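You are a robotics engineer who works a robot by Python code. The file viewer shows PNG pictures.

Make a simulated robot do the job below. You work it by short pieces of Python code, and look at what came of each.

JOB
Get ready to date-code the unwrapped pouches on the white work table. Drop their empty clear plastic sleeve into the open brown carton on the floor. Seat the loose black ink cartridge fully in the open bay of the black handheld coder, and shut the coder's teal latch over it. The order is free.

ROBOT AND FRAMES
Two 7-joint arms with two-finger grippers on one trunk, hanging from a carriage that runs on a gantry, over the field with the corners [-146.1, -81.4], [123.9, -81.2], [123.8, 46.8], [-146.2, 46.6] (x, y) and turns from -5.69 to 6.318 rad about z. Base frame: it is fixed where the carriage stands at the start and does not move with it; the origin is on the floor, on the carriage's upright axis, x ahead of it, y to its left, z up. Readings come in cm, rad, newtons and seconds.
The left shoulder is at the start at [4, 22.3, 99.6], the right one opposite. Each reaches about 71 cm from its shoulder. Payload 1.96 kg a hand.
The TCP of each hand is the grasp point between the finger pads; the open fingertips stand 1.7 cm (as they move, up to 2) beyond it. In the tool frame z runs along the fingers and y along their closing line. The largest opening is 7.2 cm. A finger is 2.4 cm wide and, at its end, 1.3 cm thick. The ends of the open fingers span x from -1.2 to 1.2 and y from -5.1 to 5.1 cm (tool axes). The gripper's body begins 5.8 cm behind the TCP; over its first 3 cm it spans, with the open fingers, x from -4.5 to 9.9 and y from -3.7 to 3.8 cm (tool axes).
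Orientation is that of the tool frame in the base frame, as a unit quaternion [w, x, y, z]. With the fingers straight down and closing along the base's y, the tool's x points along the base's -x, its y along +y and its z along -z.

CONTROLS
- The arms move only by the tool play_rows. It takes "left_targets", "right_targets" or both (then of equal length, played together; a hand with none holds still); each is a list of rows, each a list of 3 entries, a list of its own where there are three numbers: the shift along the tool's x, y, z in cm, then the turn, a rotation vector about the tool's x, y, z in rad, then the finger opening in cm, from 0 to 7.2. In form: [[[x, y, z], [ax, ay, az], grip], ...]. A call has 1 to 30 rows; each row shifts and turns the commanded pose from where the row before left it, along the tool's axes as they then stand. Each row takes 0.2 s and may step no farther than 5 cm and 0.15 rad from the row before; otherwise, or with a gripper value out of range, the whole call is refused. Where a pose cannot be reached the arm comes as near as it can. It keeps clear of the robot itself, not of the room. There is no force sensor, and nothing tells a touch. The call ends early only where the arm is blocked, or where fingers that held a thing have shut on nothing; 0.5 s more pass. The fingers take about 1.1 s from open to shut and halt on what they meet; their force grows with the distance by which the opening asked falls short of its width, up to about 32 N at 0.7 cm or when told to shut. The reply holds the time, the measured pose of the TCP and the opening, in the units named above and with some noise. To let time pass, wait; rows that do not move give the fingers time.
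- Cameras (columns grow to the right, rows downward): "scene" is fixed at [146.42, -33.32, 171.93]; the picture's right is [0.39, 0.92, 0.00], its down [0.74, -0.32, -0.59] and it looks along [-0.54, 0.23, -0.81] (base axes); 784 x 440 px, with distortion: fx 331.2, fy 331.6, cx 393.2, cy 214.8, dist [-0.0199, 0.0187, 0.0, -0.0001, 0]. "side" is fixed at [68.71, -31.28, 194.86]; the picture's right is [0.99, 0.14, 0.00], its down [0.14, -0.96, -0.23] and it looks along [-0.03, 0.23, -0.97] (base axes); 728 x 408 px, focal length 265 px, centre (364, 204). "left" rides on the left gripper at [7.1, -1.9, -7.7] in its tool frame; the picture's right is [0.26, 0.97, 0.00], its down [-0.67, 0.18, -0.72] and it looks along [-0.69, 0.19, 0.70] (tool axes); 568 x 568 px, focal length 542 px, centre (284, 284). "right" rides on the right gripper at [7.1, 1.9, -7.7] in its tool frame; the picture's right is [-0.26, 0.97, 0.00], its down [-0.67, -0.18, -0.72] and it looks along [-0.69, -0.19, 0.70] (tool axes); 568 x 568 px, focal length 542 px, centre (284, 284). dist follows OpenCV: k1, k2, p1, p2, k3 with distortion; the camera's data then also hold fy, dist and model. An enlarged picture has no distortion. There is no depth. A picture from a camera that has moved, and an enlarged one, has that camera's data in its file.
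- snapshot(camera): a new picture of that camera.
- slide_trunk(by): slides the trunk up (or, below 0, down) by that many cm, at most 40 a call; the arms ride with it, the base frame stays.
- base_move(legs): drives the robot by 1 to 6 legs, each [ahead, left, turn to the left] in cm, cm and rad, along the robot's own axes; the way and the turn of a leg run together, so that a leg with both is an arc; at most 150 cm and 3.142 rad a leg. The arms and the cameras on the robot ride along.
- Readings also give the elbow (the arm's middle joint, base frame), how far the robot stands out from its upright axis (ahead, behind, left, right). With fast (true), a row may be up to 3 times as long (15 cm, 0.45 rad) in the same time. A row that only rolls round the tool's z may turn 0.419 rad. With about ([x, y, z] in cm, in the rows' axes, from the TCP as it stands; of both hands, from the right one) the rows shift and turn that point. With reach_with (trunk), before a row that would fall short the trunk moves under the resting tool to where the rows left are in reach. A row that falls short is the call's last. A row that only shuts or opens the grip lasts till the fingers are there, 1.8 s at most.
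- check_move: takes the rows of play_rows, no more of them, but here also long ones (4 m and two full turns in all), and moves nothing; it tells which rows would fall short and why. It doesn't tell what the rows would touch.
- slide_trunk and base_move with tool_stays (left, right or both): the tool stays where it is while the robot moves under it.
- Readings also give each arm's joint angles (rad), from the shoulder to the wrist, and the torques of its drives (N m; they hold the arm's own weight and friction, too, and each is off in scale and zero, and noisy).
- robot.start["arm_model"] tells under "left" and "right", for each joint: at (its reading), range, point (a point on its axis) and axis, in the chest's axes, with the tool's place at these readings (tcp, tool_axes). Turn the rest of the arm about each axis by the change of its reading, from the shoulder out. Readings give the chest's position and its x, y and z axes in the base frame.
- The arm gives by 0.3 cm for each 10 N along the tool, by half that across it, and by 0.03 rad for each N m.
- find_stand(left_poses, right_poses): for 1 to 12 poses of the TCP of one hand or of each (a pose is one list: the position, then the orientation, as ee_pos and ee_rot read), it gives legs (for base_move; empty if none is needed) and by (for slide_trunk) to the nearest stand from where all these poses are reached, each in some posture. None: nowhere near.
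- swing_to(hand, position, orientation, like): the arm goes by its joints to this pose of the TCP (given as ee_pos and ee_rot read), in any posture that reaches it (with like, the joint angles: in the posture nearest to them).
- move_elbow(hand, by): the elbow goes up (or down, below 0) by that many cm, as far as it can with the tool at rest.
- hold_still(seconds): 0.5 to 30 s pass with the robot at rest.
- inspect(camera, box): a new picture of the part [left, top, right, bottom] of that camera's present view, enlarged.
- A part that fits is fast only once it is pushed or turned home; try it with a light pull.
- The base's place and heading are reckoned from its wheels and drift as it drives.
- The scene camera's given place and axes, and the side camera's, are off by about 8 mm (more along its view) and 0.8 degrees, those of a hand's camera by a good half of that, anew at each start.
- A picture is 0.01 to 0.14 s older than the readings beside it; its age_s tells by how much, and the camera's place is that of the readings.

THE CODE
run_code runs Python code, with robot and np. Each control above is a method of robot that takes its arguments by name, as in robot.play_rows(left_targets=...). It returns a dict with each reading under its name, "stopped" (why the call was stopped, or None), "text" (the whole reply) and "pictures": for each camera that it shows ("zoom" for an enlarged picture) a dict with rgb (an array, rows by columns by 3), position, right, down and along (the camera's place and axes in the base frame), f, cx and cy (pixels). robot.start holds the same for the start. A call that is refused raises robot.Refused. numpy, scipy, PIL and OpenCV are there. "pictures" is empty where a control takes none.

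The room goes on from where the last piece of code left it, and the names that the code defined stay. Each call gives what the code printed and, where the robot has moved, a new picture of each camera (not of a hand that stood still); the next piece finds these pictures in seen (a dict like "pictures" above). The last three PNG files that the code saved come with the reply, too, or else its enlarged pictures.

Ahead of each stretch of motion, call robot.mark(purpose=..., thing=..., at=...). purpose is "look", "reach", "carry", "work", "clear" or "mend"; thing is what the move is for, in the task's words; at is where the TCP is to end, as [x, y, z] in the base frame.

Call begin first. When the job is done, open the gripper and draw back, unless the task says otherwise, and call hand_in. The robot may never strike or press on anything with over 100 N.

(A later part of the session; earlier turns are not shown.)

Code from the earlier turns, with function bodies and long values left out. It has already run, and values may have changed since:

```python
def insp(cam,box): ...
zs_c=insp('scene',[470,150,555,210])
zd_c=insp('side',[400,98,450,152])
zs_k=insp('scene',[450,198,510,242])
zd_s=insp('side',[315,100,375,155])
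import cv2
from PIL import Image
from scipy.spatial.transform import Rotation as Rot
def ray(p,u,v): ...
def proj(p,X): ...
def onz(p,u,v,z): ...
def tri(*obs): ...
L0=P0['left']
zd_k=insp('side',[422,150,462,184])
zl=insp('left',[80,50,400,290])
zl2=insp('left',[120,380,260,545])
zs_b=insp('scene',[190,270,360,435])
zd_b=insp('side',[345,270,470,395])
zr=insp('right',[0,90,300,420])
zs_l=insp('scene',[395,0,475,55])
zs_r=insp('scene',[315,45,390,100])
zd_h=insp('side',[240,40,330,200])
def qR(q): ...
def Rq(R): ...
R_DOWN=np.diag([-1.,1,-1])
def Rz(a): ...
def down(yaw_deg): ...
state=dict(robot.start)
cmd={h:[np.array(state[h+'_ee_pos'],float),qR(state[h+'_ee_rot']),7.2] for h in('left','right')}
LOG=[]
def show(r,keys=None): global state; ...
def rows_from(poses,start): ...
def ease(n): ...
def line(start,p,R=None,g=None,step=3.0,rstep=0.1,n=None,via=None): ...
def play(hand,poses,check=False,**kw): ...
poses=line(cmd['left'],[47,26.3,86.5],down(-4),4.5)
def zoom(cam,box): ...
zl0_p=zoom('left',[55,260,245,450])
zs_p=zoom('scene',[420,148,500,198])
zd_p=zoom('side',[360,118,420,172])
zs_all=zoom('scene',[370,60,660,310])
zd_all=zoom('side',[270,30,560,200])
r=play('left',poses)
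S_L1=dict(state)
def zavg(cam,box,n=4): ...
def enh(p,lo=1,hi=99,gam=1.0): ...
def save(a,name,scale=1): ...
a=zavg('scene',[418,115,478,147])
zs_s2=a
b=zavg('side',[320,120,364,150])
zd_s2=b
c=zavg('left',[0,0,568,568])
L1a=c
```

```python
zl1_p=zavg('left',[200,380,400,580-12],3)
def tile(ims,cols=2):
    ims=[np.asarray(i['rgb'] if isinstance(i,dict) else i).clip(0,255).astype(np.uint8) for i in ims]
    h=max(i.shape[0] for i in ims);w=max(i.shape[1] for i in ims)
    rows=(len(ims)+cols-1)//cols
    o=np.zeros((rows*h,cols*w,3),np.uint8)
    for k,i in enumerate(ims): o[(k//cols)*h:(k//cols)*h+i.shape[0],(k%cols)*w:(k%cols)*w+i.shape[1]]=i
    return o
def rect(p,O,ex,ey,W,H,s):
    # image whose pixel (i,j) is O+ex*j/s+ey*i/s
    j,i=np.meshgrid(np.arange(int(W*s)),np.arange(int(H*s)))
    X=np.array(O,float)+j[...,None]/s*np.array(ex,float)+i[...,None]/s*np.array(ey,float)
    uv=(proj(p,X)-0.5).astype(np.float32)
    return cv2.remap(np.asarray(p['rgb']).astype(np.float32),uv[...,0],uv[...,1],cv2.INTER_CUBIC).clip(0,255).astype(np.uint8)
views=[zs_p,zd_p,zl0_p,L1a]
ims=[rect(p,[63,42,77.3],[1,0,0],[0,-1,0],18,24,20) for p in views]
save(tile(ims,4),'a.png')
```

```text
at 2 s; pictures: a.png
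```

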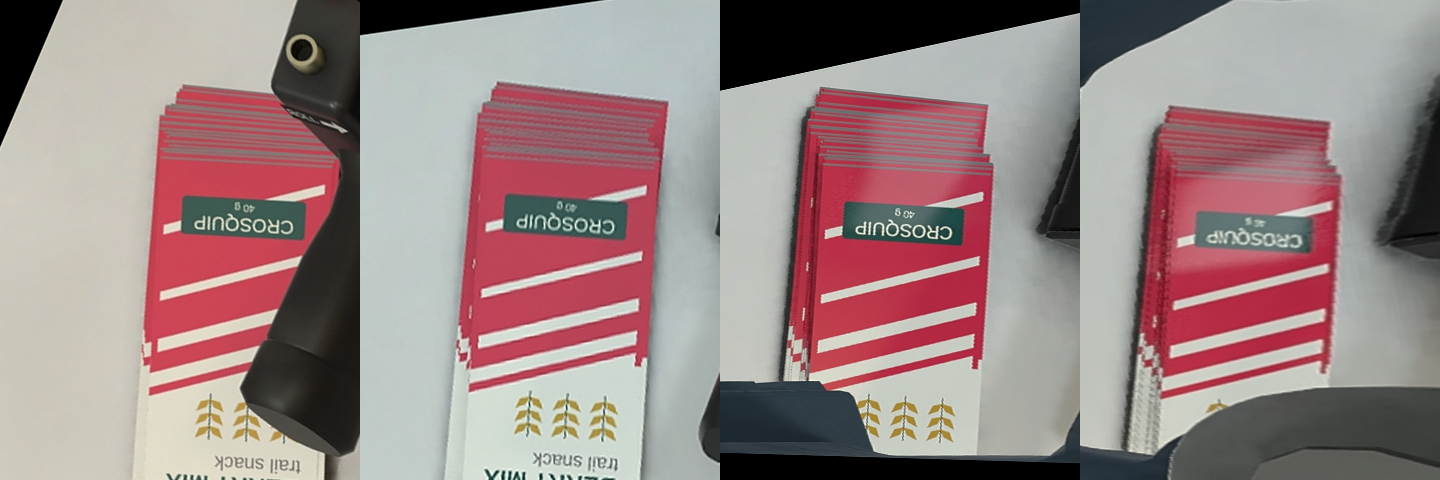

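```python
def gray(a): return cv2.cvtColor(np.asarray(a).clip(0,255).astype(np.uint8),cv2.COLOR_RGB2GRAY).astype(np.float32)
def match(A,B,pt,r=18,guess=(0,0),sr=14):
    x,y=int(pt[0]),int(pt[1]); T=A[y-r:y+r+1,x-r:x+r+1]
    gx,gy=x+int(guess[0]),y+int(guess[1]); x0=max(0,gx-r-sr);y0=max(0,gy-r-sr)
    S=B[y0:gy+r+sr+1,x0:gx+r+sr+1]
    m=cv2.matchTemplate(S,T,cv2.TM_CCOEFF_NORMED); i,j=np.unravel_index(m.argmax(),m.shape)
    def sub(a,b,c): return 0.5*(a-c)/(a-2*b+c)
    dj=sub(*m[i,j-1:j+2]) if 0<j<m.shape[1]-1 else 0; di=sub(*m[i-1:i+2,j]) if 0<i<m.shape[0]-1 else 0
    return np.array([x0+j+dj+r,y0+i+di+r]),m.max()
OBS=[] # (point name, camera, view id, picture, u, v)
G=[gray(i) for i in ims]; O=np.array([63,42,77.3])
names=[('scene','s'),('side','d'),('left','L0'),('left','L1')]
guess=[(38,0),(0,0),(-21,7),(-30,15)]
for k,pt in enumerate([(146,222),(255,210),(135,290),(132,338),(262,258),(258,318)]):
    for vi in range(4):
        q,sc=match(G[1],G[vi],pt,r=20,guess=guess[vi])
        print(k,names[vi],q-np.array(pt),round(float(sc),2))
        if sc>0.82:
            u,v=proj(views[vi],O+np.array([q[0]/20,-q[1]/20,0])); OBS.append((f'pouch{k}',*names[vi],views[vi],u,v))
zs_g=zavg('scene',[415,85,455,120],2); zd_g=zavg('side',[315,108,345,140],2)
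save(tile([zs_g,zd_g],1),'a.png',1.5)
ims2=[rect(p,[24,52,79],[1,0,0],[0,-1,0],18,24,20) for p in (zs_all,zd_all,L0)]
save(tile(ims2,3),'b.png')
```

```text
0 ('scene', 's') [37.77  1.78] 0.98
0 ('side', 'd') [-0.04 -0.  ] 1.0
0 ('left', 'L0') [-21.17   6.82] 0.94
0 ('left', 'L1') [-28.88  15.44] 0.93
1 ('scene', 's') [38.44  0.1 ] 0.97
1 ('side', 'd') [ 0.   -0.01] 1.0
1 ('left', 'L0') [-22.37   6.19] 0.95
1 ('left', 'L1') [-32.83  15.05] 0.87
2 ('scene', 's') [39.32  2.37] 0.98
2 ('side', 'd') [ 0.01 -0.  ] 1.0
2 ('left', 'L0') [-20.87   5.73] 0.97
2 ('left', 'L1') [-27.6   12.24] 0.99
3 ('scene', 's') [39.39  2.98] 0.99
3 ('side', 'd') [ 0.01 -0.  ] 1.0
3 ('left', 'L0') [-20.06   4.29] 0.97
3 ('left', 'L1') [-28.71   9.85] 0.98
4 ('scene', 's') [24.    3.91] 0.73
4 ('side', 'd') [-0.04 -0.  ] 1.0
4 ('left', 'L0') [-22.44   5.  ] 0.98
4 ('left', 'L1') [-35.07  12.83] 0.98
5 ('scene', 's') [24.    4.78] 0.24
5 ('side', 'd') [-0.07 -0.  ] 1.0
5 ('left', 'L0') [-22.74   4.04] 0.97
5 ('left', 'L1') [-34.36   9.81] 0.95
at 2 s; pictures: a.png, b.png
```

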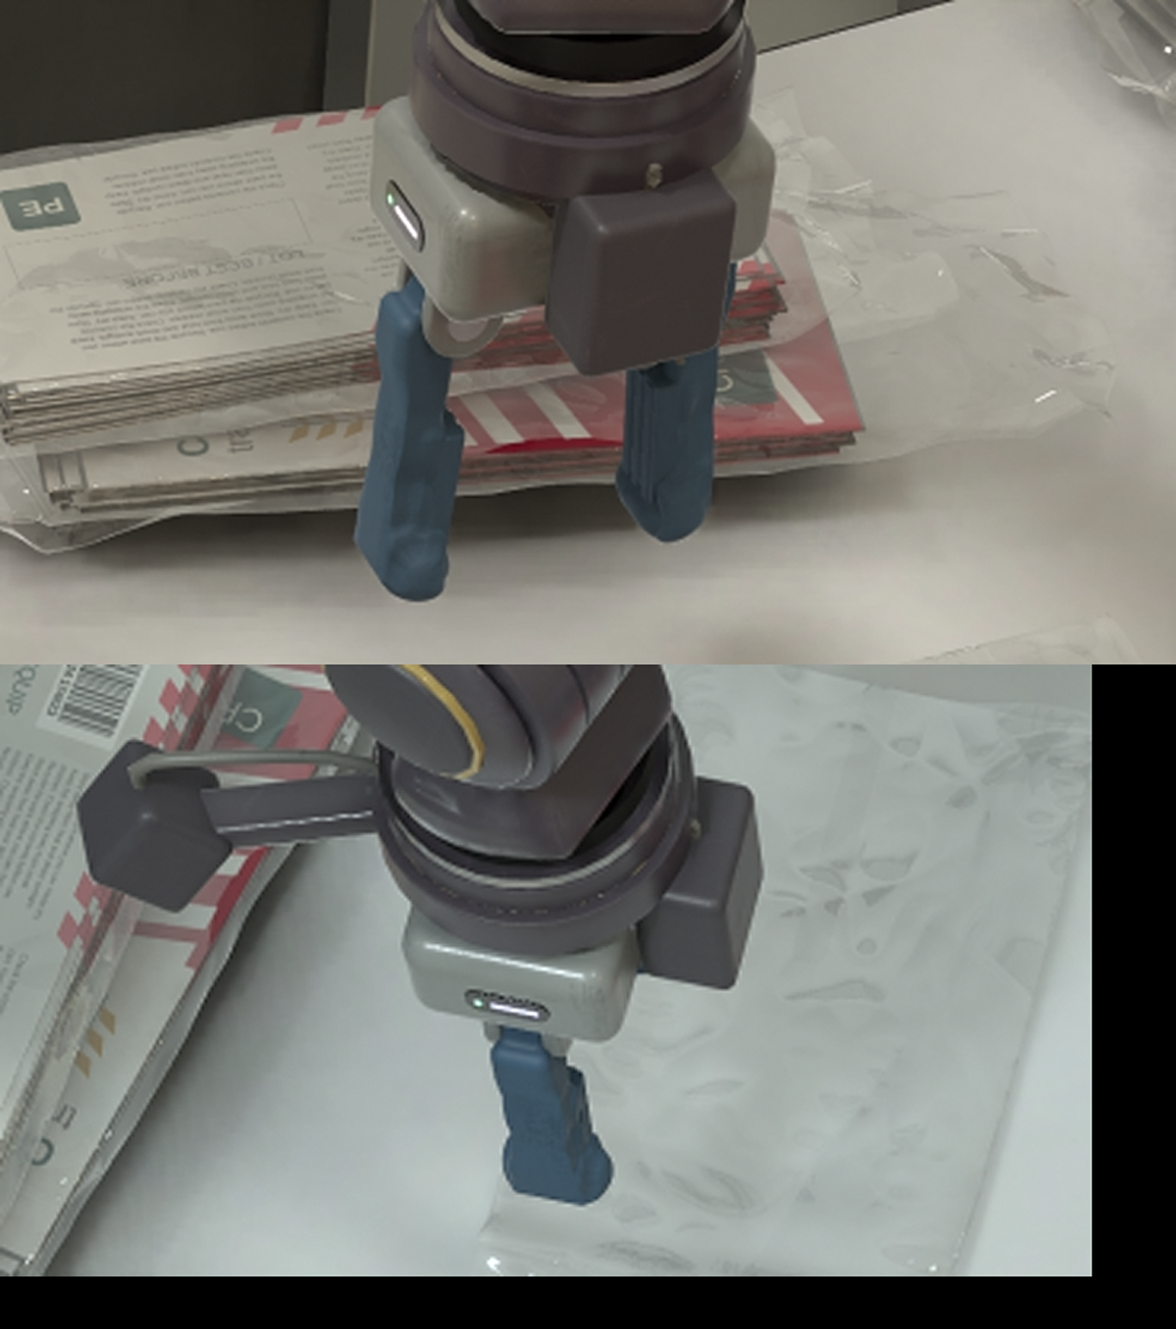

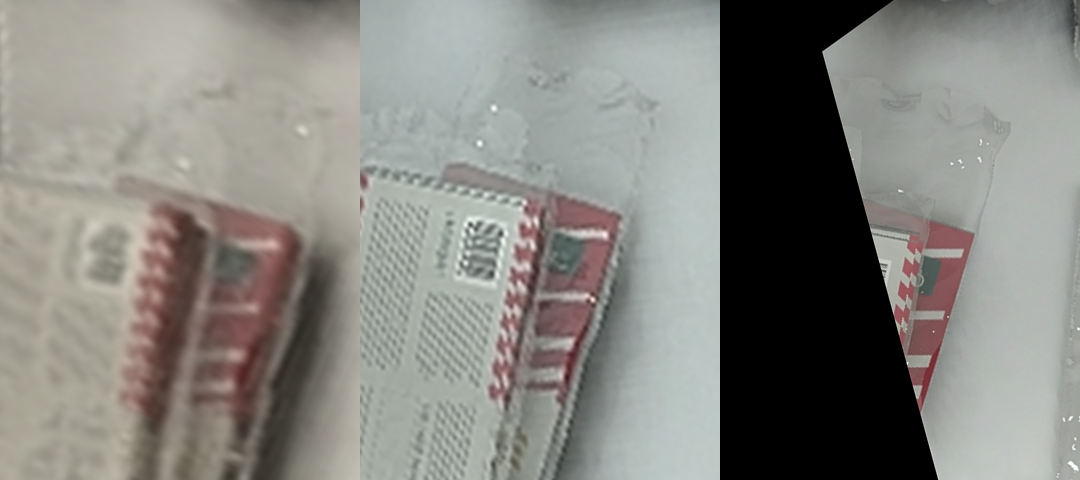

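```python
from scipy.optimize import least_squares
def add(name,*obs):
    for cam,vid,p,u,v in obs: OBS.append((name,cam,vid,p,u,v))
s_=lambda p,u,v:('scene','s',p,u,v)
d_=lambda p,u,v:('side','d',p,u,v)
l0=lambda p,u,v:('left','L0',p,u,v)
r0=lambda p,u,v:('right','R0',p,u,v)
add('packcorner',l0(zl,521,128),s_(zs_g,865/1.5,429/1.5),d_(zd_s,190,56))
add('packstripe',l0(zl,503,105),s_(zs_g,808/1.5,423/1.5),d_(zd_s,176,68))
add('red',s_(zs_c,329,137),d_(zd_c,351,197),l0(zl2,178,446))
add('knob',s_(zs_c,399,124),d_(zd_c,375,149),l0(zl2,263,484))
add('ring',s_(zs_c,260,140),d_(zd_c,328,242))
for n,a,b in [('k_tn-',(311,151),(374,231)),('k_tn+',(340,192),(424,237)),('k_tf-',(468,91),(386,82)),('k_tf+',(498,131),(436,87)),('k_bn-',(253,334),(295,324)),('k_bn+',(281,374),(339,331))]:
    add(n,s_(zs_k,*a),d_(zd_k,*b))
add('c_flapb',s_(zs_b,550,81),d_(zd_b,336,32),r0(zr,312,363))
add('c_flapa',s_(zs_b,371,28),d_(zd_b,204,157))
add('c_rim+a',s_(zs_b,256,329),d_(zd_b,362,335),r0(zr,8,408))
add('c_rim+b',s_(zs_b,449,401),d_(zd_b,486,209))
add('c_rim-a',s_(zs_b,394,71),r0(zr,46,178))
add('c_rim-b',s_(zs_b,564,122),r0(zr,330,270))
add('c_bot-b',s_(zs_b,587,178),d_(zd_b,313,22),r0(zr,357,118))
add('c_bot-a',d_(zd_b,207,120),r0(zr,126,27))
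add('c_lfb0',s_(zs_b,551,92),d_(zd_b,347,34),r0(zr,319,376))
add('c_lfb1',s_(zs_b,428,389),d_(zd_b,517,226))
add('c_lfa0',s_(zs_b,363,36),d_(zd_b,208,167))
add('c_lfa1',s_(zs_b,208,307),d_(zd_b,375,373))
def pose(st,h): return np.array(st[h+'_ee_pos'],float),qR(st[h+'_ee_rot'])
pl0=pose(robot.start,'left');pr0=pose(robot.start,'right');pl1=pose(S_L1,'left')
TOBS=[('led',pl1,'scene',zs_g,390/1.5,200/1.5),('led',pl1,'side',zd_g,478/1.5,338.5/1.5),('led',pl0,'scene',zs_l,290,199),
('screw',pl1,'scene',zs_g,654/1.5,176/1.5),('screw',pl1,'side',zd_g,695/1.5,163.5/1.5),('screw',pl0,'scene',zs_l,408,167),('screw',pr0,'scene',zs_r,380,139),
('plate',pl1,'scene',zs_g,405/1.5,216/1.5),('plate',pl1,'side',zd_g,507/1.5,340.5/1.5),('plate',pl0,'scene',zs_l,297,204),('plate',pr0,'scene',zs_r,277,170),('plate',pl0,'side',zd_h,347.5,96),
('tip45',pl1,'scene',zs_g,374/1.5,567/1.5),('tip45',pl1,'side',zd_g,548/1.5,533.5/1.5)]
PRI=[('c_bot-b',2,0.1,0.1),('c_bot-a',2,0.1,0.1)]
TPRI=[('screw',1,0,0.03),('plate',0,0,0.03),('plate',1,-3.8,0.1),('tip45',0,0,0.1),('tip45',2,1.7,0.15)]
EQ=[('k_tn-','k_bn-',0,.03),('k_tn-','k_bn-',1,.03),('k_tn+','k_bn+',0,.03),('k_tn+','k_bn+',1,.03),('c_rim-a','c_rim-b',2,.3),('c_rim-a','c_rim+a',2,.3),('c_rim-a','c_rim+b',2,.3)]
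def corr(p,cam,c,extra=None):
    q=dict(p); M=np.array([p['right'],p['down'],p['along']]).T
    U,_,Vt=np.linalg.svd(M); M=U@Vt
    c=np.array(c)+(0 if extra is None else extra)
    q['position']=p['position']+M@c[:3]; M=M@Rot.from_rotvec(c[3:]).as_matrix()
    q['right'],q['down'],q['along']=M.T; return q
def run_ba():
    cams=['scene','side','left','right']; pts=sorted({o[0] for o in OBS}); tps=sorted({o[0] for o in TOBS}); vids=sorted({o[2] for o in OBS if o[1] in('left','right')})
    X0=[tri(*[(o[3],o[4],o[5]) for o in OBS if o[0]==n])[0] for n in pts]
    x0=np.r_[np.zeros(24+6*len(vids)),np.ravel(X0),np.tile([0,-2,-5.],len(tps))]
    def un(x):
        c={k:x[6*i:6*i+6] for i,k in enumerate(cams+vids)}; o=24+6*len(vids)
        P={k:x[o+3*i:o+3*i+3] for i,k in enumerate(pts)}; o+=3*len(pts)
        T={k:x[o+3*i:o+3*i+3] for i,k in enumerate(tps)}; return c,P,T
    def res(x,lab=None):
        c,P,T=un(x); r=[]
        for n,cam,vid,p,u,v in OBS:
            e=(proj(corr(p,cam,c[cam],c.get(vid)),P[n])-(u,v))/(0.5 if n.startswith('pouch') else 1.3); r+=list(e)
            if lab is not None: lab.append((n,vid,e))
        for n,(pp,R),cam,p,u,v in TOBS:
            e=(proj(corr(p,cam,c[cam]),pp+R@T[n])-(u,v))/np.hypot(1,0.06*p['f']/130); r+=list(e)
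            if lab is not None: lab.append((n,cam,e))
        for k in cams:
            s=1 if k in('scene','side') else 0.55
            r+=list(c[k][:3]/(np.array([.6,.6,1.0])*s))+list(c[k][3:]/(np.radians(.6)*s))
        for k in vids: r+=list(c[k][:3]/.04)+list(c[k][3:]/.0015)
        for n,i,v,s in PRI: r.append((P[n][i]-v)/s)
        for n,i,v,s in TPRI: r.append((T[n][i]-v)/s)
        for a,b,i,s in EQ: r.append((P[a][i]-P[b][i])/s)
        return np.array(r)
    sol=least_squares(res,x0,loss='soft_l1',f_scale=2,x_scale='jac'); lab=[];res(sol.x,lab)
    sd=np.sqrt(np.diag(np.linalg.inv(sol.jac.T@sol.jac)))
    print('cost',sol.cost,[(n,v,e) for n,v,e in lab if np.abs(e).max()>1.8])
    return un(sol.x),un(sd)
(CAL,PTS,TP),(sC,sP,sT)=run_ba()
for k in CAL: print(k,CAL[k][:3],np.degrees(CAL[k][3:]),sC[k][:3],np.degrees(sC[k][3:]))
for k in PTS: print(k,PTS[k],sP[k])
for k in TP: print(k,TP[k],sT[k])
```

```text
cost 22.343074711928768 []
scene [-0.57  0.18  1.34] [-0.04 -0.15  0.74] [0.35 0.28 0.29] [0.13 0.14 0.09]
side [ 0.35  0.34 -0.04] [-0.46  0.33 -0.18] [0.35 0.27 0.29] [0.12 0.16 0.13]
left [-0.11  0.13  1.23] [ 0.06 -0.18 -0.07] [0.14 0.18 0.2 ] [0.19 0.18 0.19]
right [-0.07 -0.22 -0.13] [ 0.26 -0.02  0.13] [0.26 0.32 0.43] [0.19 0.18 0.23]
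L0 [-0.02  0.    0.01] [ 0.01 -0.04  0.01] [0.04 0.04 0.04] [0.07 0.08 0.08]
L1 [ 0.01  0.   -0.  ] [-0.01  0.03 -0.02] [0.04 0.04 0.04] [0.08 0.08 0.08]
R0 [-0. -0. -0.] [ 0.02 -0.    0.01] [0.04 0.04 0.04] [0.08 0.08 0.08]
c_bot-a [ 71.25 -59.79   0.1 ] [0.34 0.29 0.1 ]
c_bot-b [ 91.06 -36.76   0.09] [0.31 0.23 0.1 ]
c_flapa [ 71.11 -58.83  45.85] [0.31 0.23 0.56]
c_flapb [ 90.11 -36.45  45.7 ] [0.25 0.18 0.28]
c_lfa0 [ 71.97 -60.2   45.89] [0.31 0.23 0.56]
c_lfa1 [101.52 -85.39  46.12] [0.33 0.29 0.54]
c_lfb0 [ 91.94 -36.56  45.82] [0.25 0.18 0.28]
c_lfb1 [121.67 -61.73  45.93] [0.3  0.24 0.54]
c_rim+a [101.93 -85.59  31.06] [0.33 0.26 0.31]
c_rim+b [121.34 -62.8   31.01] [0.32 0.24 0.36]
c_rim-a [ 71.69 -59.77  30.99] [0.28 0.23 0.27]
c_rim-b [ 91.04 -36.77  30.84] [0.28 0.21 0.28]
k_bn+ [99.76 13.78 74.97] [0.12 0.13 0.21]
k_bn- [97.98 13.79 74.98] [0.12 0.13 0.21]
k_tf+ [99.77 19.63 85.63] [0.12 0.14 0.22]
k_tf- [97.98 19.67 85.52] [0.12 0.14 0.22]
k_tn+ [99.77 13.78 85.61] [0.12 0.13 0.21]
k_tn- [97.98 13.79 85.54] [0.12 0.13 0.21]
knob [88.16 36.04 87.97] [0.11 0.13 0.19]
packcorner [38.   40.63 77.37] [0.11 0.11 0.19]
packstripe [37.3  39.56 77.43] [0.11 0.11 0.19]
pouch0 [71.48 30.46 75.54] [0.09 0.09 0.17]
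pouch1 [77.   31.09 75.54] [0.09 0.09 0.18]
pouch2 [70.94 27.03 75.54] [0.09 0.08 0.17]
pouch3 [70.79 24.62 75.56] [0.09 0.08 0.17]
pouch4 [77.36 28.69 75.53] [0.1  0.09 0.18]
pouch5 [77.16 25.66 75.53] [0.1  0.09 0.18]
red [87.14 33.03 87.43] [0.11 0.12 0.19]
ring [86.06 29.88 87.53] [0.11 0.14 0.22]
led [ 0.63 -3.78 -7.17] [0.1  0.08 0.19]
plate [-0.   -3.76 -7.24] [0.03 0.06 0.18]
screw [-3.59 -0.   -9.57] [0.09 0.03 0.19]
tip45 [ 0.08 -3.72  1.59] [0.08 0.1  0.15]
at 2 s; pictures: none, as the robot has not moved
```

```python
cs=lambda p:corr(p,'scene',CAL['scene']); cd=lambda p:corr(p,'side',CAL['side']); cl=lambda p:corr(p,'left',CAL['left']); cr=lambda p:corr(p,'right',CAL['right'])
fs=[cs,cd,cl,cl]
ob=[]
for f,p,q in zip(fs,views,[(183,86),(138,82),(101,87),(90,106)]):
    u,v=proj(p,O+np.array([q[0]/20,-q[1]/20,0])); ob.append((f(p),u,v))
print('bottom pouch',tri(*ob))
print('farL',tri((cs(zs_s2),866/1.5,66/1.5),(cd(zd_s),296,43),(cl(zl),526,265)))
print('farR',tri((cs(zs_s2),1103/1.5,397/1.5),(cd(zd_s),470,80),(cl(zl),424,454)))
print('nearL',tri((cs(zs_s2),52/1.5,264/1.5),(cd(zd_s2),217/1.5,445/1.5),(cl(zl),57,118)))
print('nearR',tri((cs(zs_s2),285/1.5,602/1.5),(cd(zd_s2),712/1.5,548/1.5),(cl(zl),24,345)))
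print('ridgeL',tri((cs(zs_s2),140/1.5,232/1.5),(cd(zd_s2),232/1.5,365/1.5)))
print('ridgeR',tri((cs(zs_s2),352/1.5,572/1.5),(cd(zd_s2),725/1.5,468/1.5),(cl(L1a),320/1.5,324/1.5)))
ims3=[rect(p,[40,46,75.3],[1,0,0],[0,-1,0],18,26,20) for p in (cs(zs_s2),cd(zd_s),cl(zl),cl(L1a))]
save(tile([enh(np.clip(i,110,220),0,100) for i in ims3],4),'a.png')
ims4=[rect(p,[20,20,74.5],[1,0,0],[0,-1,0],90,20,15) for p in (cs(zs_all),cd(zd_all))]
save(tile(ims4,1),'b.png')
```

```text
bottom pouch (array([71.07, 37.85, 74.89]), array([0.05, 0.03, 0.08, 0.06]))
farL (array([44.51, 43.74, 75.56]), array([0.  , 0.04, 0.05]))
farR (array([56.59, 42.77, 75.53]), array([0.13, 0.04, 0.1 ]))
nearL (array([43.06, 23.55, 75.61]), array([0.06, 0.08, 0.03]))
nearR (array([55.05, 22.76, 75.56]), array([0.33, 0.08, 0.38]))
ridgeL (array([43.05, 25.71, 75.71]), array([0.01, 0.01]))
ridgeR (array([55.1 , 24.72, 75.8 ]), array([0.03, 0.06, 0.04]))
at 2 s; pictures: a.png, b.png
```

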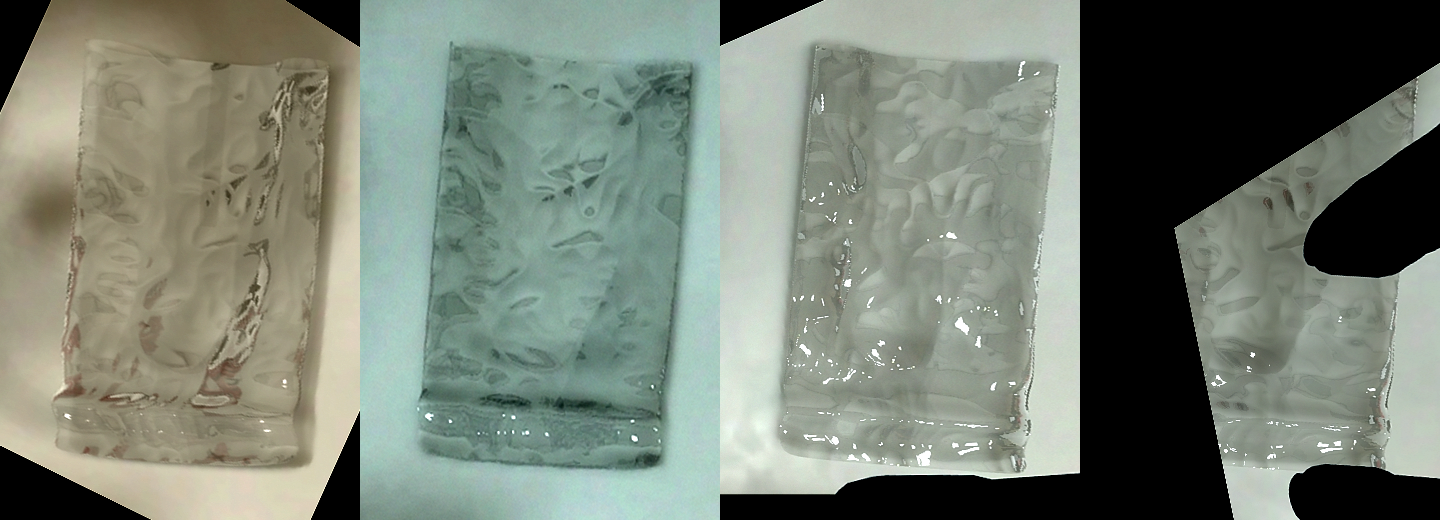

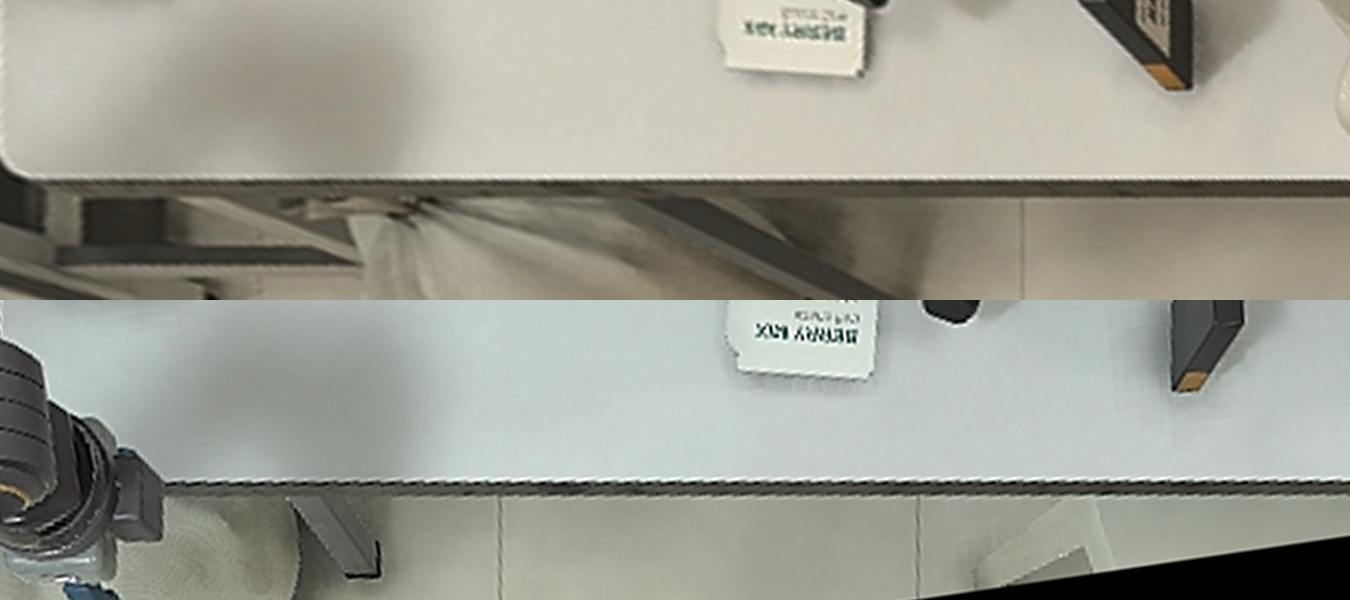

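```python
def reads(hand,n=6):
    rs=[robot.snapshot(camera=hand) for _ in range(n)]
    if hand+'_ee_pos' not in rs[0]:
        print(rs[0].keys()); return None
    P=np.array([r[hand+'_ee_pos'] for r in rs]);T=np.array([r[hand+'_joint torques'] for r in rs])
    print('pos',P.mean(0),P.std(0),'err',P.mean(0)-cmd[hand][0],'\ntq',T.mean(0),T.std(0),'w',np.mean([r[hand+'_gripper_width'] for r in rs]),'t',rs[-1]['time_s'])
    return P.mean(0),T.mean(0)
reads('left',3)
r=play('left',line(cmd['left'],[49.4,27.3,78.3],down(-4),6.5,step=1.7))
```

```text
dict_keys(['stopped', 'text', 'taken', 'pictures'])
t 4.1 stopped: None
   left_ee_pos [49.29, 27.23, 78.28]
   left_ee_rot [-0.001, 0.036, 0.999, 0.001]
   left_gripper_width 6.49
   left_joint angles [2.054, -0.103, -0.524, 1.216, -0.733, -0.764, 0.309]
   left_joint torques [12.31, -1.04, -2.01, -5.58, 0.05, -0.05, 0.07]
   left_elbow [28.25, 21.2, 109.3]
   left joints allow a turn about the tool's z of [3.84, -4.189]
   robot x, y, heading [-0.03, -0.31, 0.001]
   chest position [0.02, -0.01, 99.66]
   err [-0.11 -0.07 -0.02] rot err [0.0021, 0.0019, -0.0022]
at 4 s; pictures: scene, left, side
```

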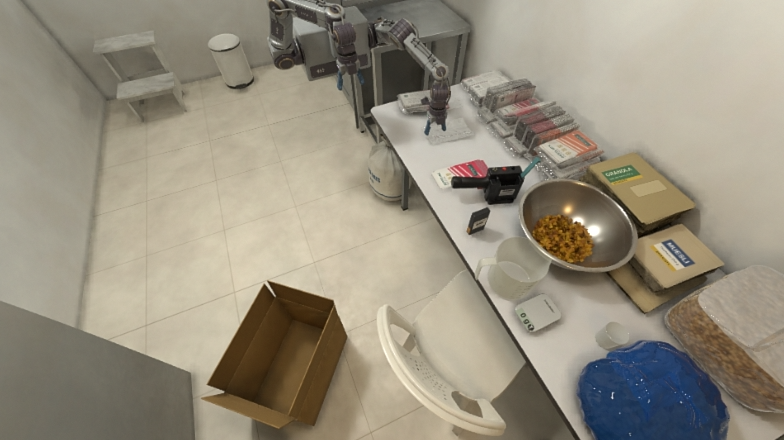

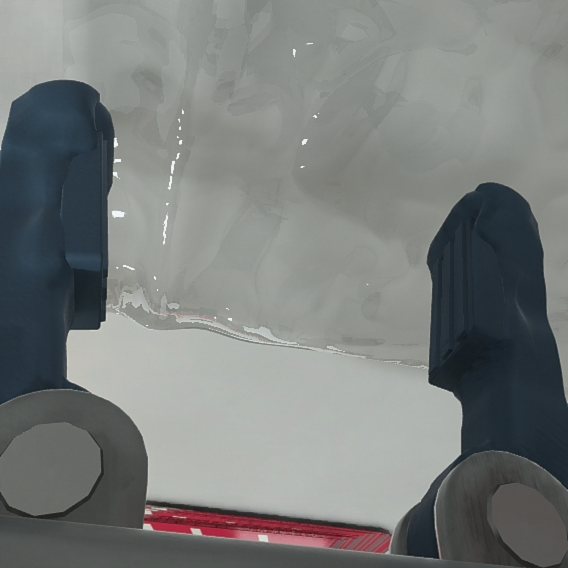

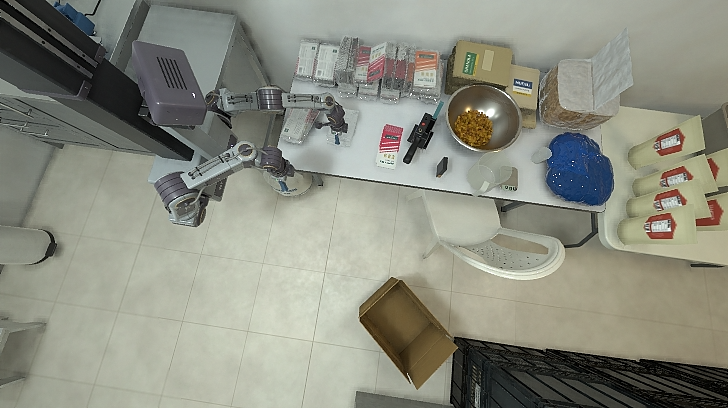

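```python
L2=zavg('left',[0,0,568,568],3); S_L2=dict(state)
zs_s3=zavg('scene',[418,115,478,147],3); zd_s3=zavg('side',[320,120,364,150],3)
save(tile([enh(zs_s3,5,99.5),enh(zd_s3,5,99.5)],1),'a.png',1.3)
ims3=[rect(p,[46,34,75.6],[1,0,0],[0,-1,0],11,13,45) for p in (cl(L1a),cl(L2))]
save(tile([enh(np.clip(i,100,190),0,100) for i in ims3],2),'b.png')
```

```text
at 4 s; pictures: a.png, b.png
```

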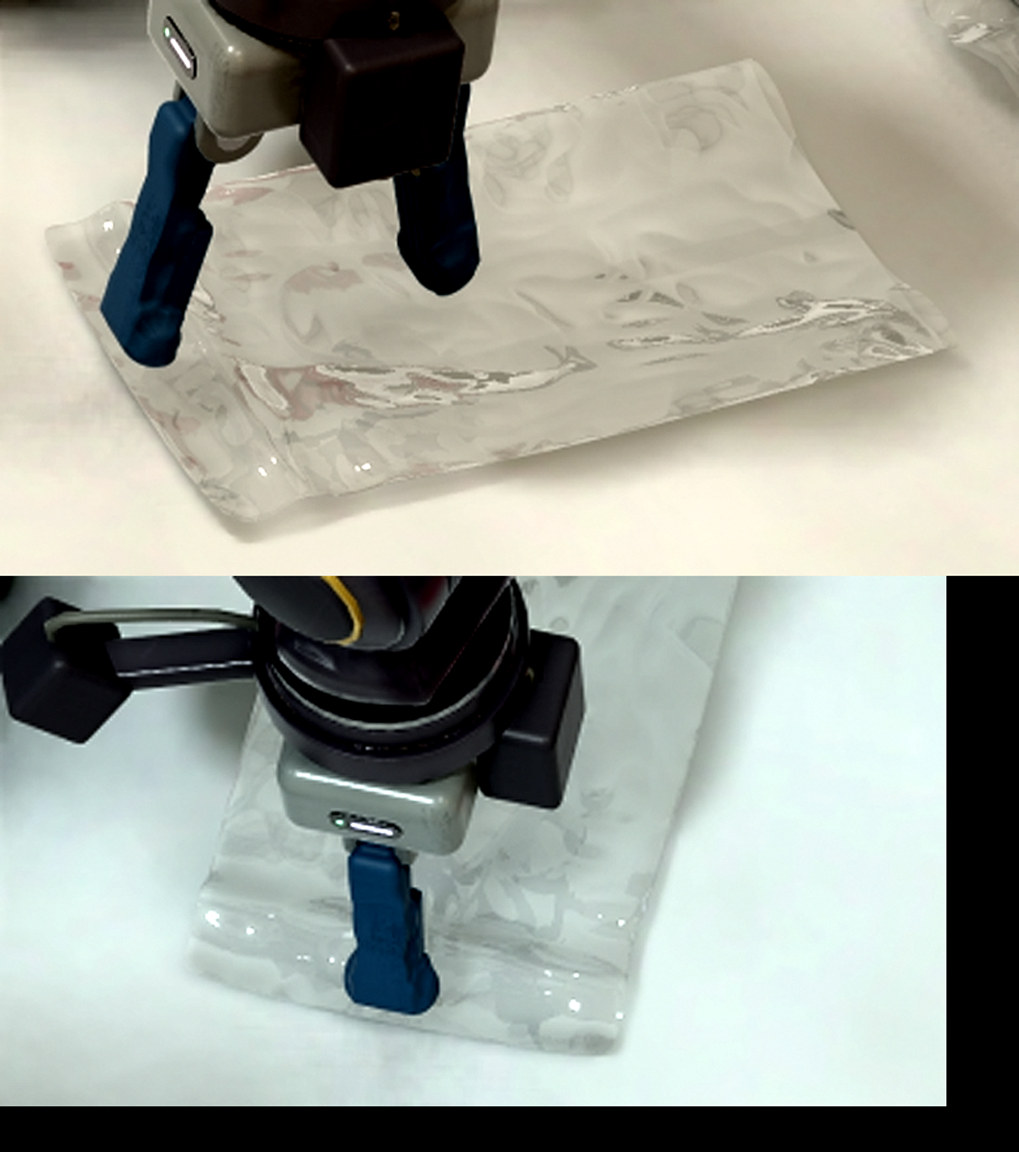

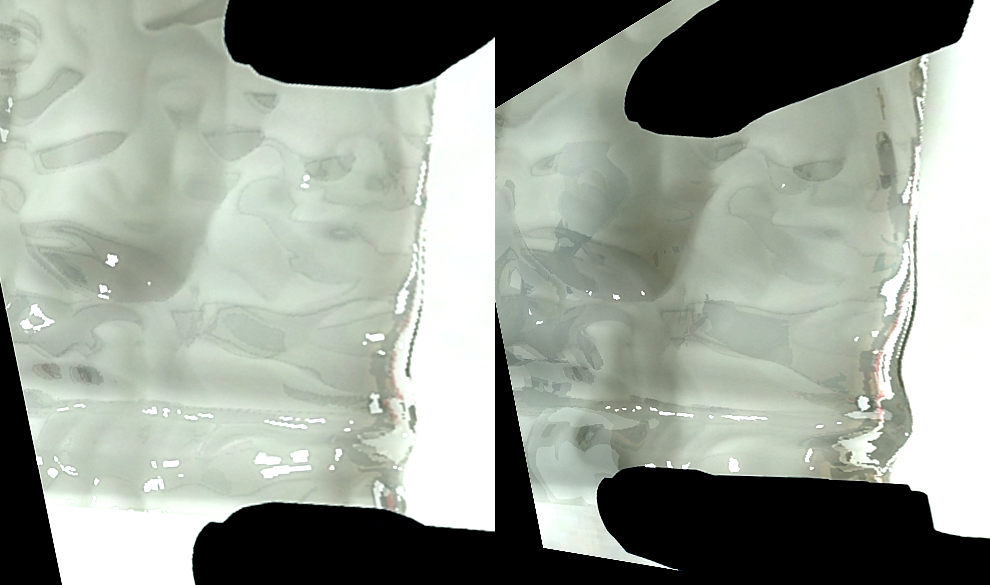

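```python
AM=robot.start['arm_model']
def fk(hand,q):
    m=AM[hand]; R=np.eye(3); t=np.zeros(3); ax=[];pt=[]
    for i in range(7):
        a=R@np.array(m['axis'][i]); p=R@np.array(m['point'][i])+t; ax.append(a);pt.append(p)
        Ri=Rot.from_rotvec(a/np.linalg.norm(a)*(q[i]-m['at'][i])).as_matrix()
        R=Ri@R; t=Ri@(t-p)+p
    tcp=R@np.array(m['tcp'])+t; T=R@np.array(m['tool_axes']).T
    J=np.array([np.r_[np.cross(a,(tcp-p)/100),a] for a,p in zip(ax,pt)]).T
    return tcp,T,J,np.array(pt)
def force(hand,r,r0):
    J=fk(hand,r[hand+'_joint angles'])[2]; dt=np.array(r[hand+'_joint torques'])-np.array(r0[hand+'_joint torques'])
    W=np.array([1,1,1.5,1.5,6,6,6.])
    F=np.linalg.lstsq(J[:3].T*W[:,None],dt*W,rcond=None)[0]
    return np.array(r['chest axes']).T@F   # force the hand exerts
base=dict(state)
for z in (77.65,77.25,76.9):
    r=play('left',line(cmd['left'],[49.4,27.45,z],n=2))
    F=force('left',r,base); print('F',F)
    if F[2]<-4: break
zs_s4=zavg('scene',[418,115,478,147],2); save(enh(zs_s4,5,99.5),'a.png',1.3)
```

```text
t 4.9 stopped: None
   left_ee_pos [49.34, 27.41, 77.64]
   left_ee_rot [-0.001, 0.036, 0.999, 0.001]
   left_gripper_width 6.49
   left_joint angles [2.037, -0.098, -0.524, 1.208, -0.726, -0.756, 0.304]
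   left_joint torques [12.15, -0.02, -1.76, -6.24, 0.09, -0.03, 0.09]
   left_elbow [28.26, 21.03, 109.38]
   left joints allow a turn about the tool's z of [3.84, -4.189]
   robot x, y, heading [-0.03, -0.31, 0.001]
   chest position [0.02, -0.01, 99.66]
   err [-0.06 -0.04 -0.01] rot err [0.0021, 0.0019, -0.0022]
F [0.4  0.11 0.12]
t 5.6 stopped: None
   left_ee_pos [49.25, 27.35, 77.18]
   left_ee_rot [-0.001, 0.036, 0.999, 0.001]
   left_gripper_width 6.49
   left_joint angles [2.028, -0.099, -0.525, 1.211, -0.723, -0.745, 0.3]
   left_joint torques [11.94, -1.05, -1.77, -5.95, 0.08, -0.06, 0.1]
   left_elbow [28.3, 20.86, 109.16]
   left joints allow a turn about the tool's z of [3.84, -4.189]
   robot x, y, heading [-0.03, -0.31, 0.001]
   chest position [0.02, -0.01, 99.66]
   err [-0.15 -0.1  -0.07] rot err [0.0021, 0.0019, -0.0022]
F [ 0.2  -0.02 -0.34]
t 6.3 stopped: None
   left_ee_pos [49.33, 27.57, 76.89]
   left_ee_rot [-0.001, 0.036, 0.999, 0.001]
   left_gripper_width 6.49
   left_joint angles [2.021, -0.099, -0.524, 1.208, -0.719, -0.74, 0.3]
   left_joint torques [11.85, -0.05, -1.59, -5.21, -0.06, -0.03, 0.09]
   left_elbow [28.63, 21.02, 108.68]
   left joints allow a turn about the tool's z of [3.84, -4.189]
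   robot x, y, heading [-0.03, -0.31, 0.001]
   chest position [0.03, -0.01, 99.67]
   err [-0.07  0.12 -0.01] rot err [0.0021, 0.0019, -0.0022]
F [-0.17 -0.39 -1.36]
at 7 s; pictures: scene, left, side, a.png
```

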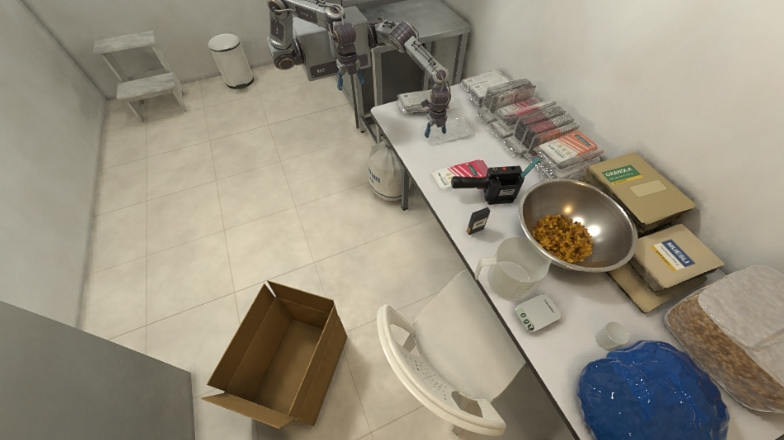

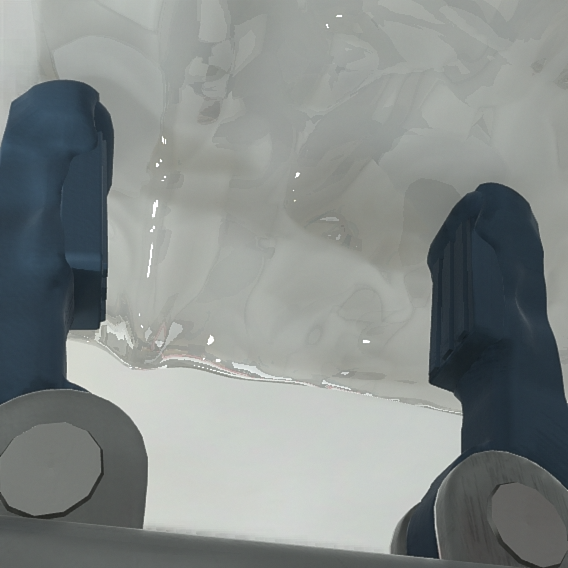

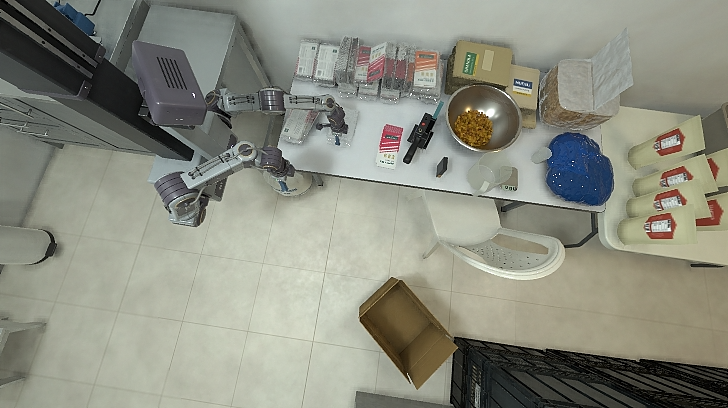

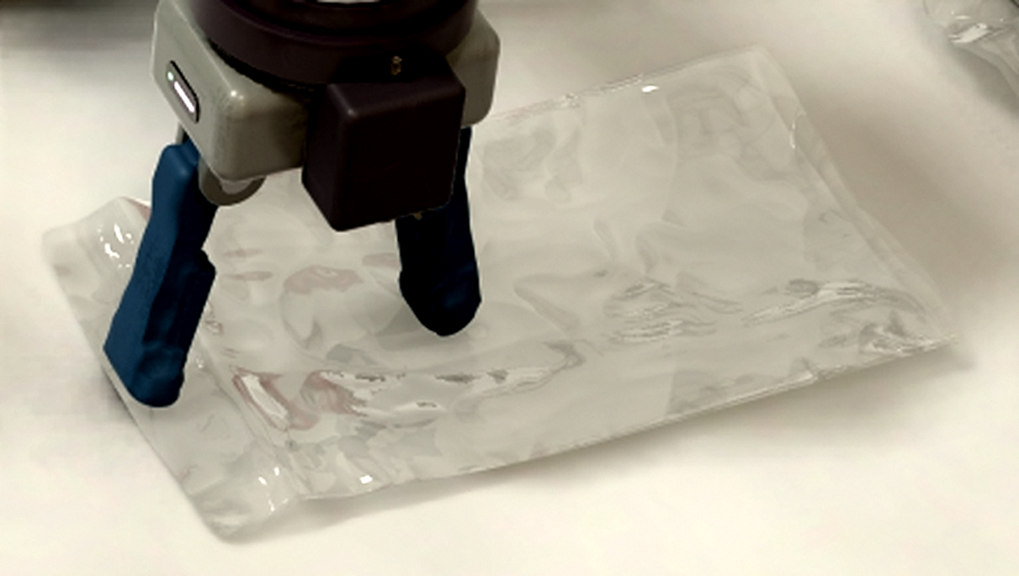

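```python
p,R,g=cmd['left']
r=play('left',[(p,R,0.0)]); print('F',force('left',r,base))
zs_s5=zavg('scene',[412,108,484,150],1); save(enh(zs_s5,5,99.5),'a.png',1.3)
```

```text
t 16.1 stopped: None
   left_ee_pos [49.29, 27.3, 76.85]
   left_ee_rot [0.001, 0.036, 0.999, 0.001]
   left_gripper_width 0.24
   left_joint angles [2.025, -0.103, -0.525, 1.216, -0.717, -0.731, 0.298]
   left_joint torques [12.09, -0.49, -1.74, -5.44, -0.05, -0.09, 0.1]
   left_elbow [28.42, 20.81, 108.8]
   left joints allow a turn about the tool's z of [3.84, -4.189]
   robot x, y, heading [-0.03, -0.31, 0.001]
   chest position [0.03, -0.01, 99.66]
   err [-0.11 -0.15 -0.05] rot err [0.0019, -0.0021, -0.0022]
F [-0.4  -0.32 -0.39]
at 16 s; pictures: scene, left, side, a.png
```

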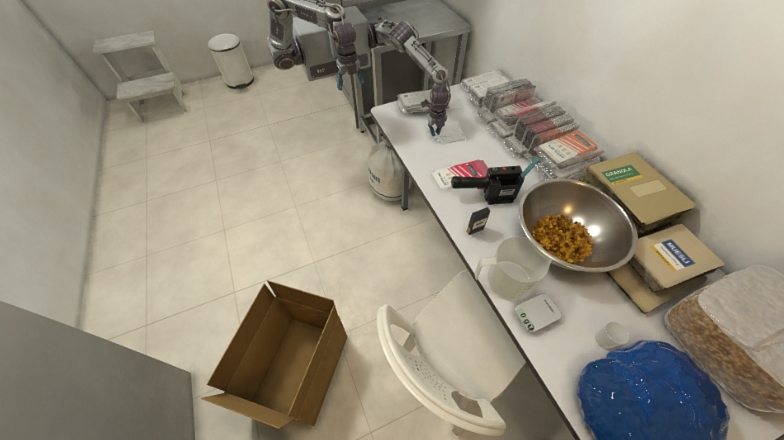

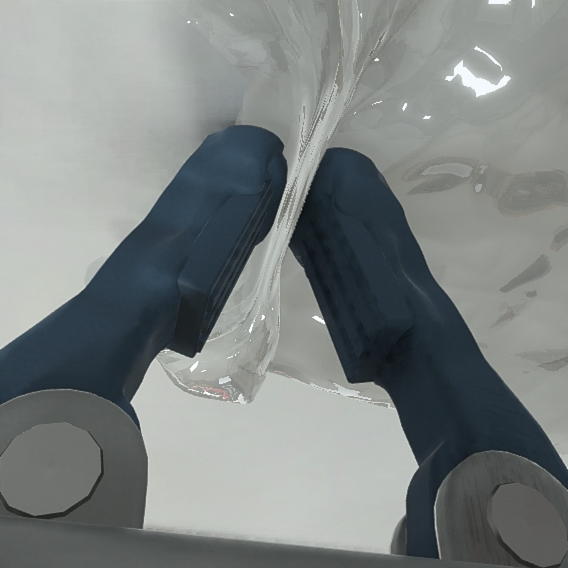

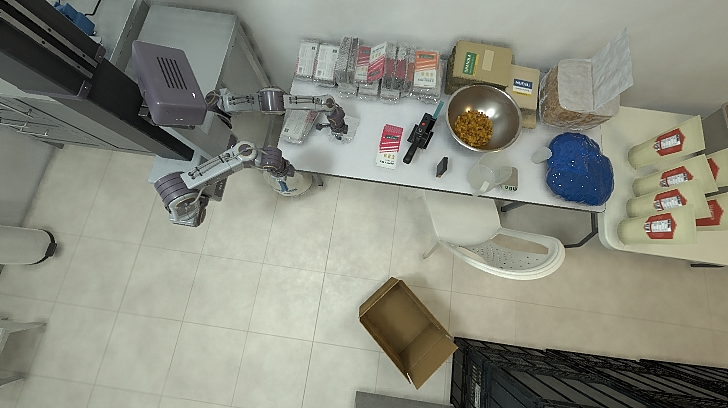

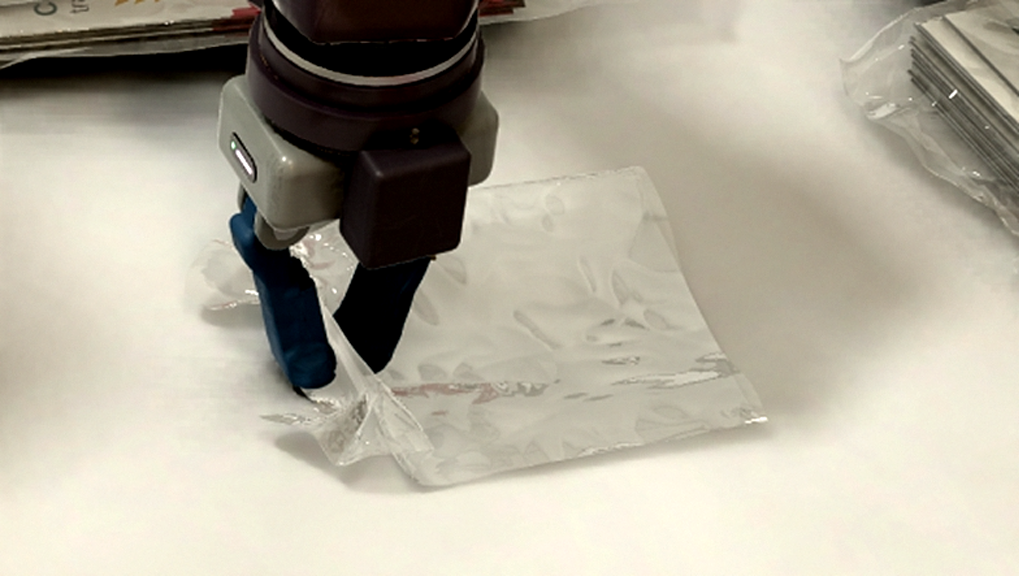

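```python
robot.mark(purpose='carry',thing='empty clear plastic sleeve',at=[96,-61,55])
r=play('left',line(cmd['left'],[44,21,98],down(-4),0.0,step=2.0,via=[[49.4,27.45,90]]))
L3=zoom('left',[0,0,568,568]); S_L3=dict(state)
zs_3=zoom('scene',[370,40,510,160]); zd_3=zoom('side',[280,90,380,170])
```

```text
t 19.1 stopped: None
   left_ee_pos [43.97, 20.98, 97.99]
   left_ee_rot [0.001, 0.036, 0.999, 0.001]
   left_gripper_width 0.24
   left_joint angles [2.615, -0.183, -0.389, 1.389, -0.935, -1.138, 0.557]
   left_joint torques [9.16, 1.27, -1.01, -7.38, 0.11, -0.13, 0.13]
   left_elbow [19.01, 18.45, 120.78]
   left joints allow a turn about the tool's z of [3.84, -3.84]
   robot x, y, heading [-0.03, -0.31, 0.001]
   chest position [0.02, -0.01, 99.67]
   err [-0.03 -0.02 -0.01] rot err [0.0019, -0.0021, -0.0022]
at 20 s; pictures: scene, left, side, 078_zoom.png, 079_zoom.png, 080_zoom.png
```

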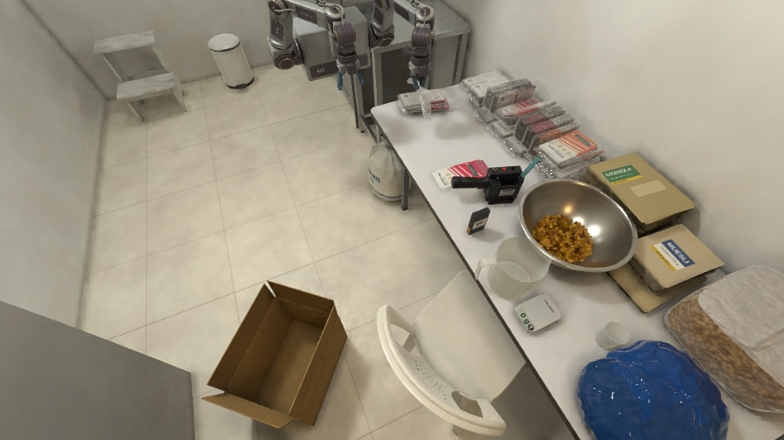

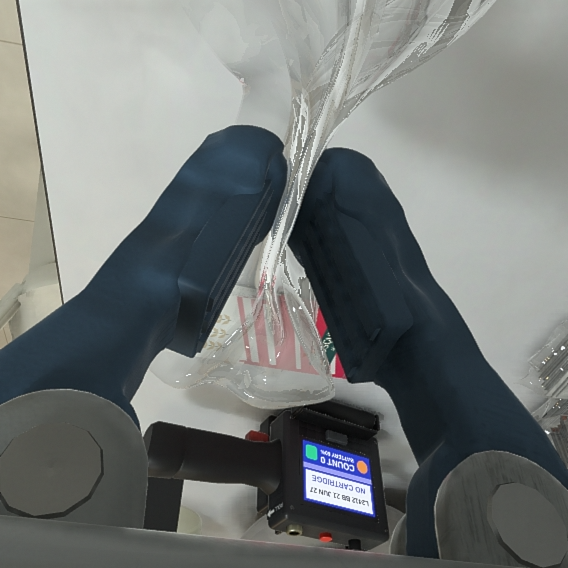

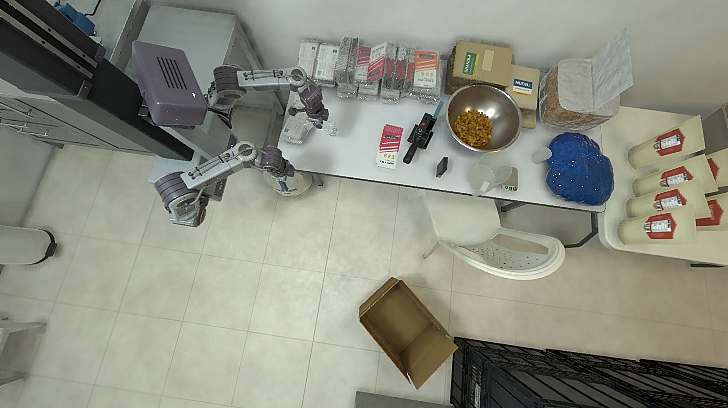

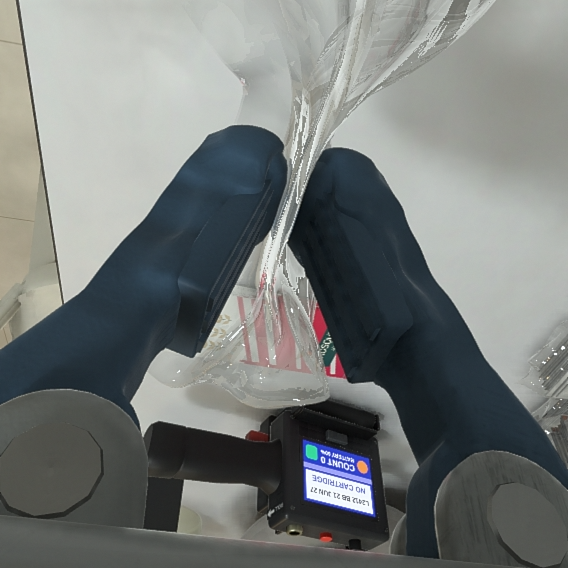

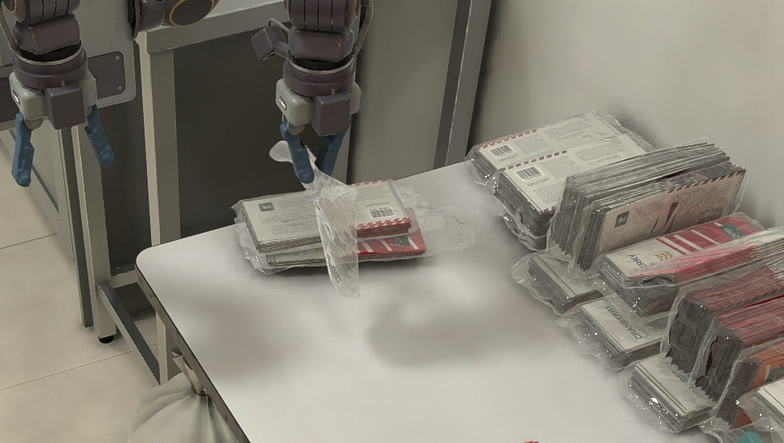

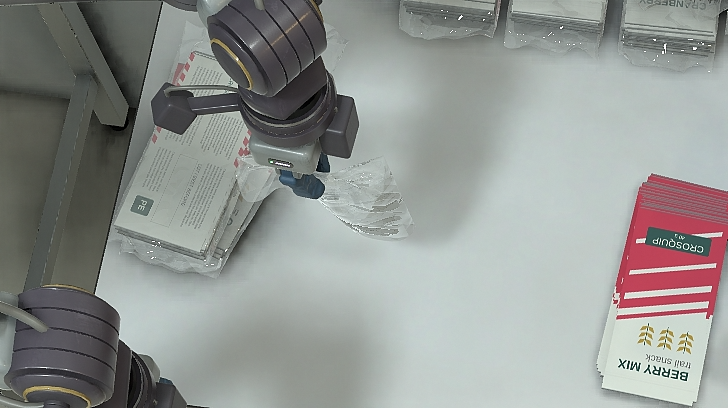

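```python
def gam(p,g=0.5,mx=255):
    a=np.asarray(p['rgb'] if isinstance(p,dict) else p,float); return (np.clip(a/mx,0,1)**g*255).astype(np.uint8)
zs_bay=zavg('scene',[484,155,546,207],4); zs_bay2=zavg('scene',[488,168,530,192],4)
zd_bay=zavg('side',[412,114,440,142],4); zd_bay2=zavg('side',[405,98,445,152],4)
zl3_c=zavg('left',[240,395,400,555],3)
save(gam(zs_bay2),'a.png',1.6); save(gam(zd_bay),'b.png',1.6); save(gam(zl3_c),'c.png',1.3)
```

```text
at 20 s; pictures: a.png, b.png, c.png
```

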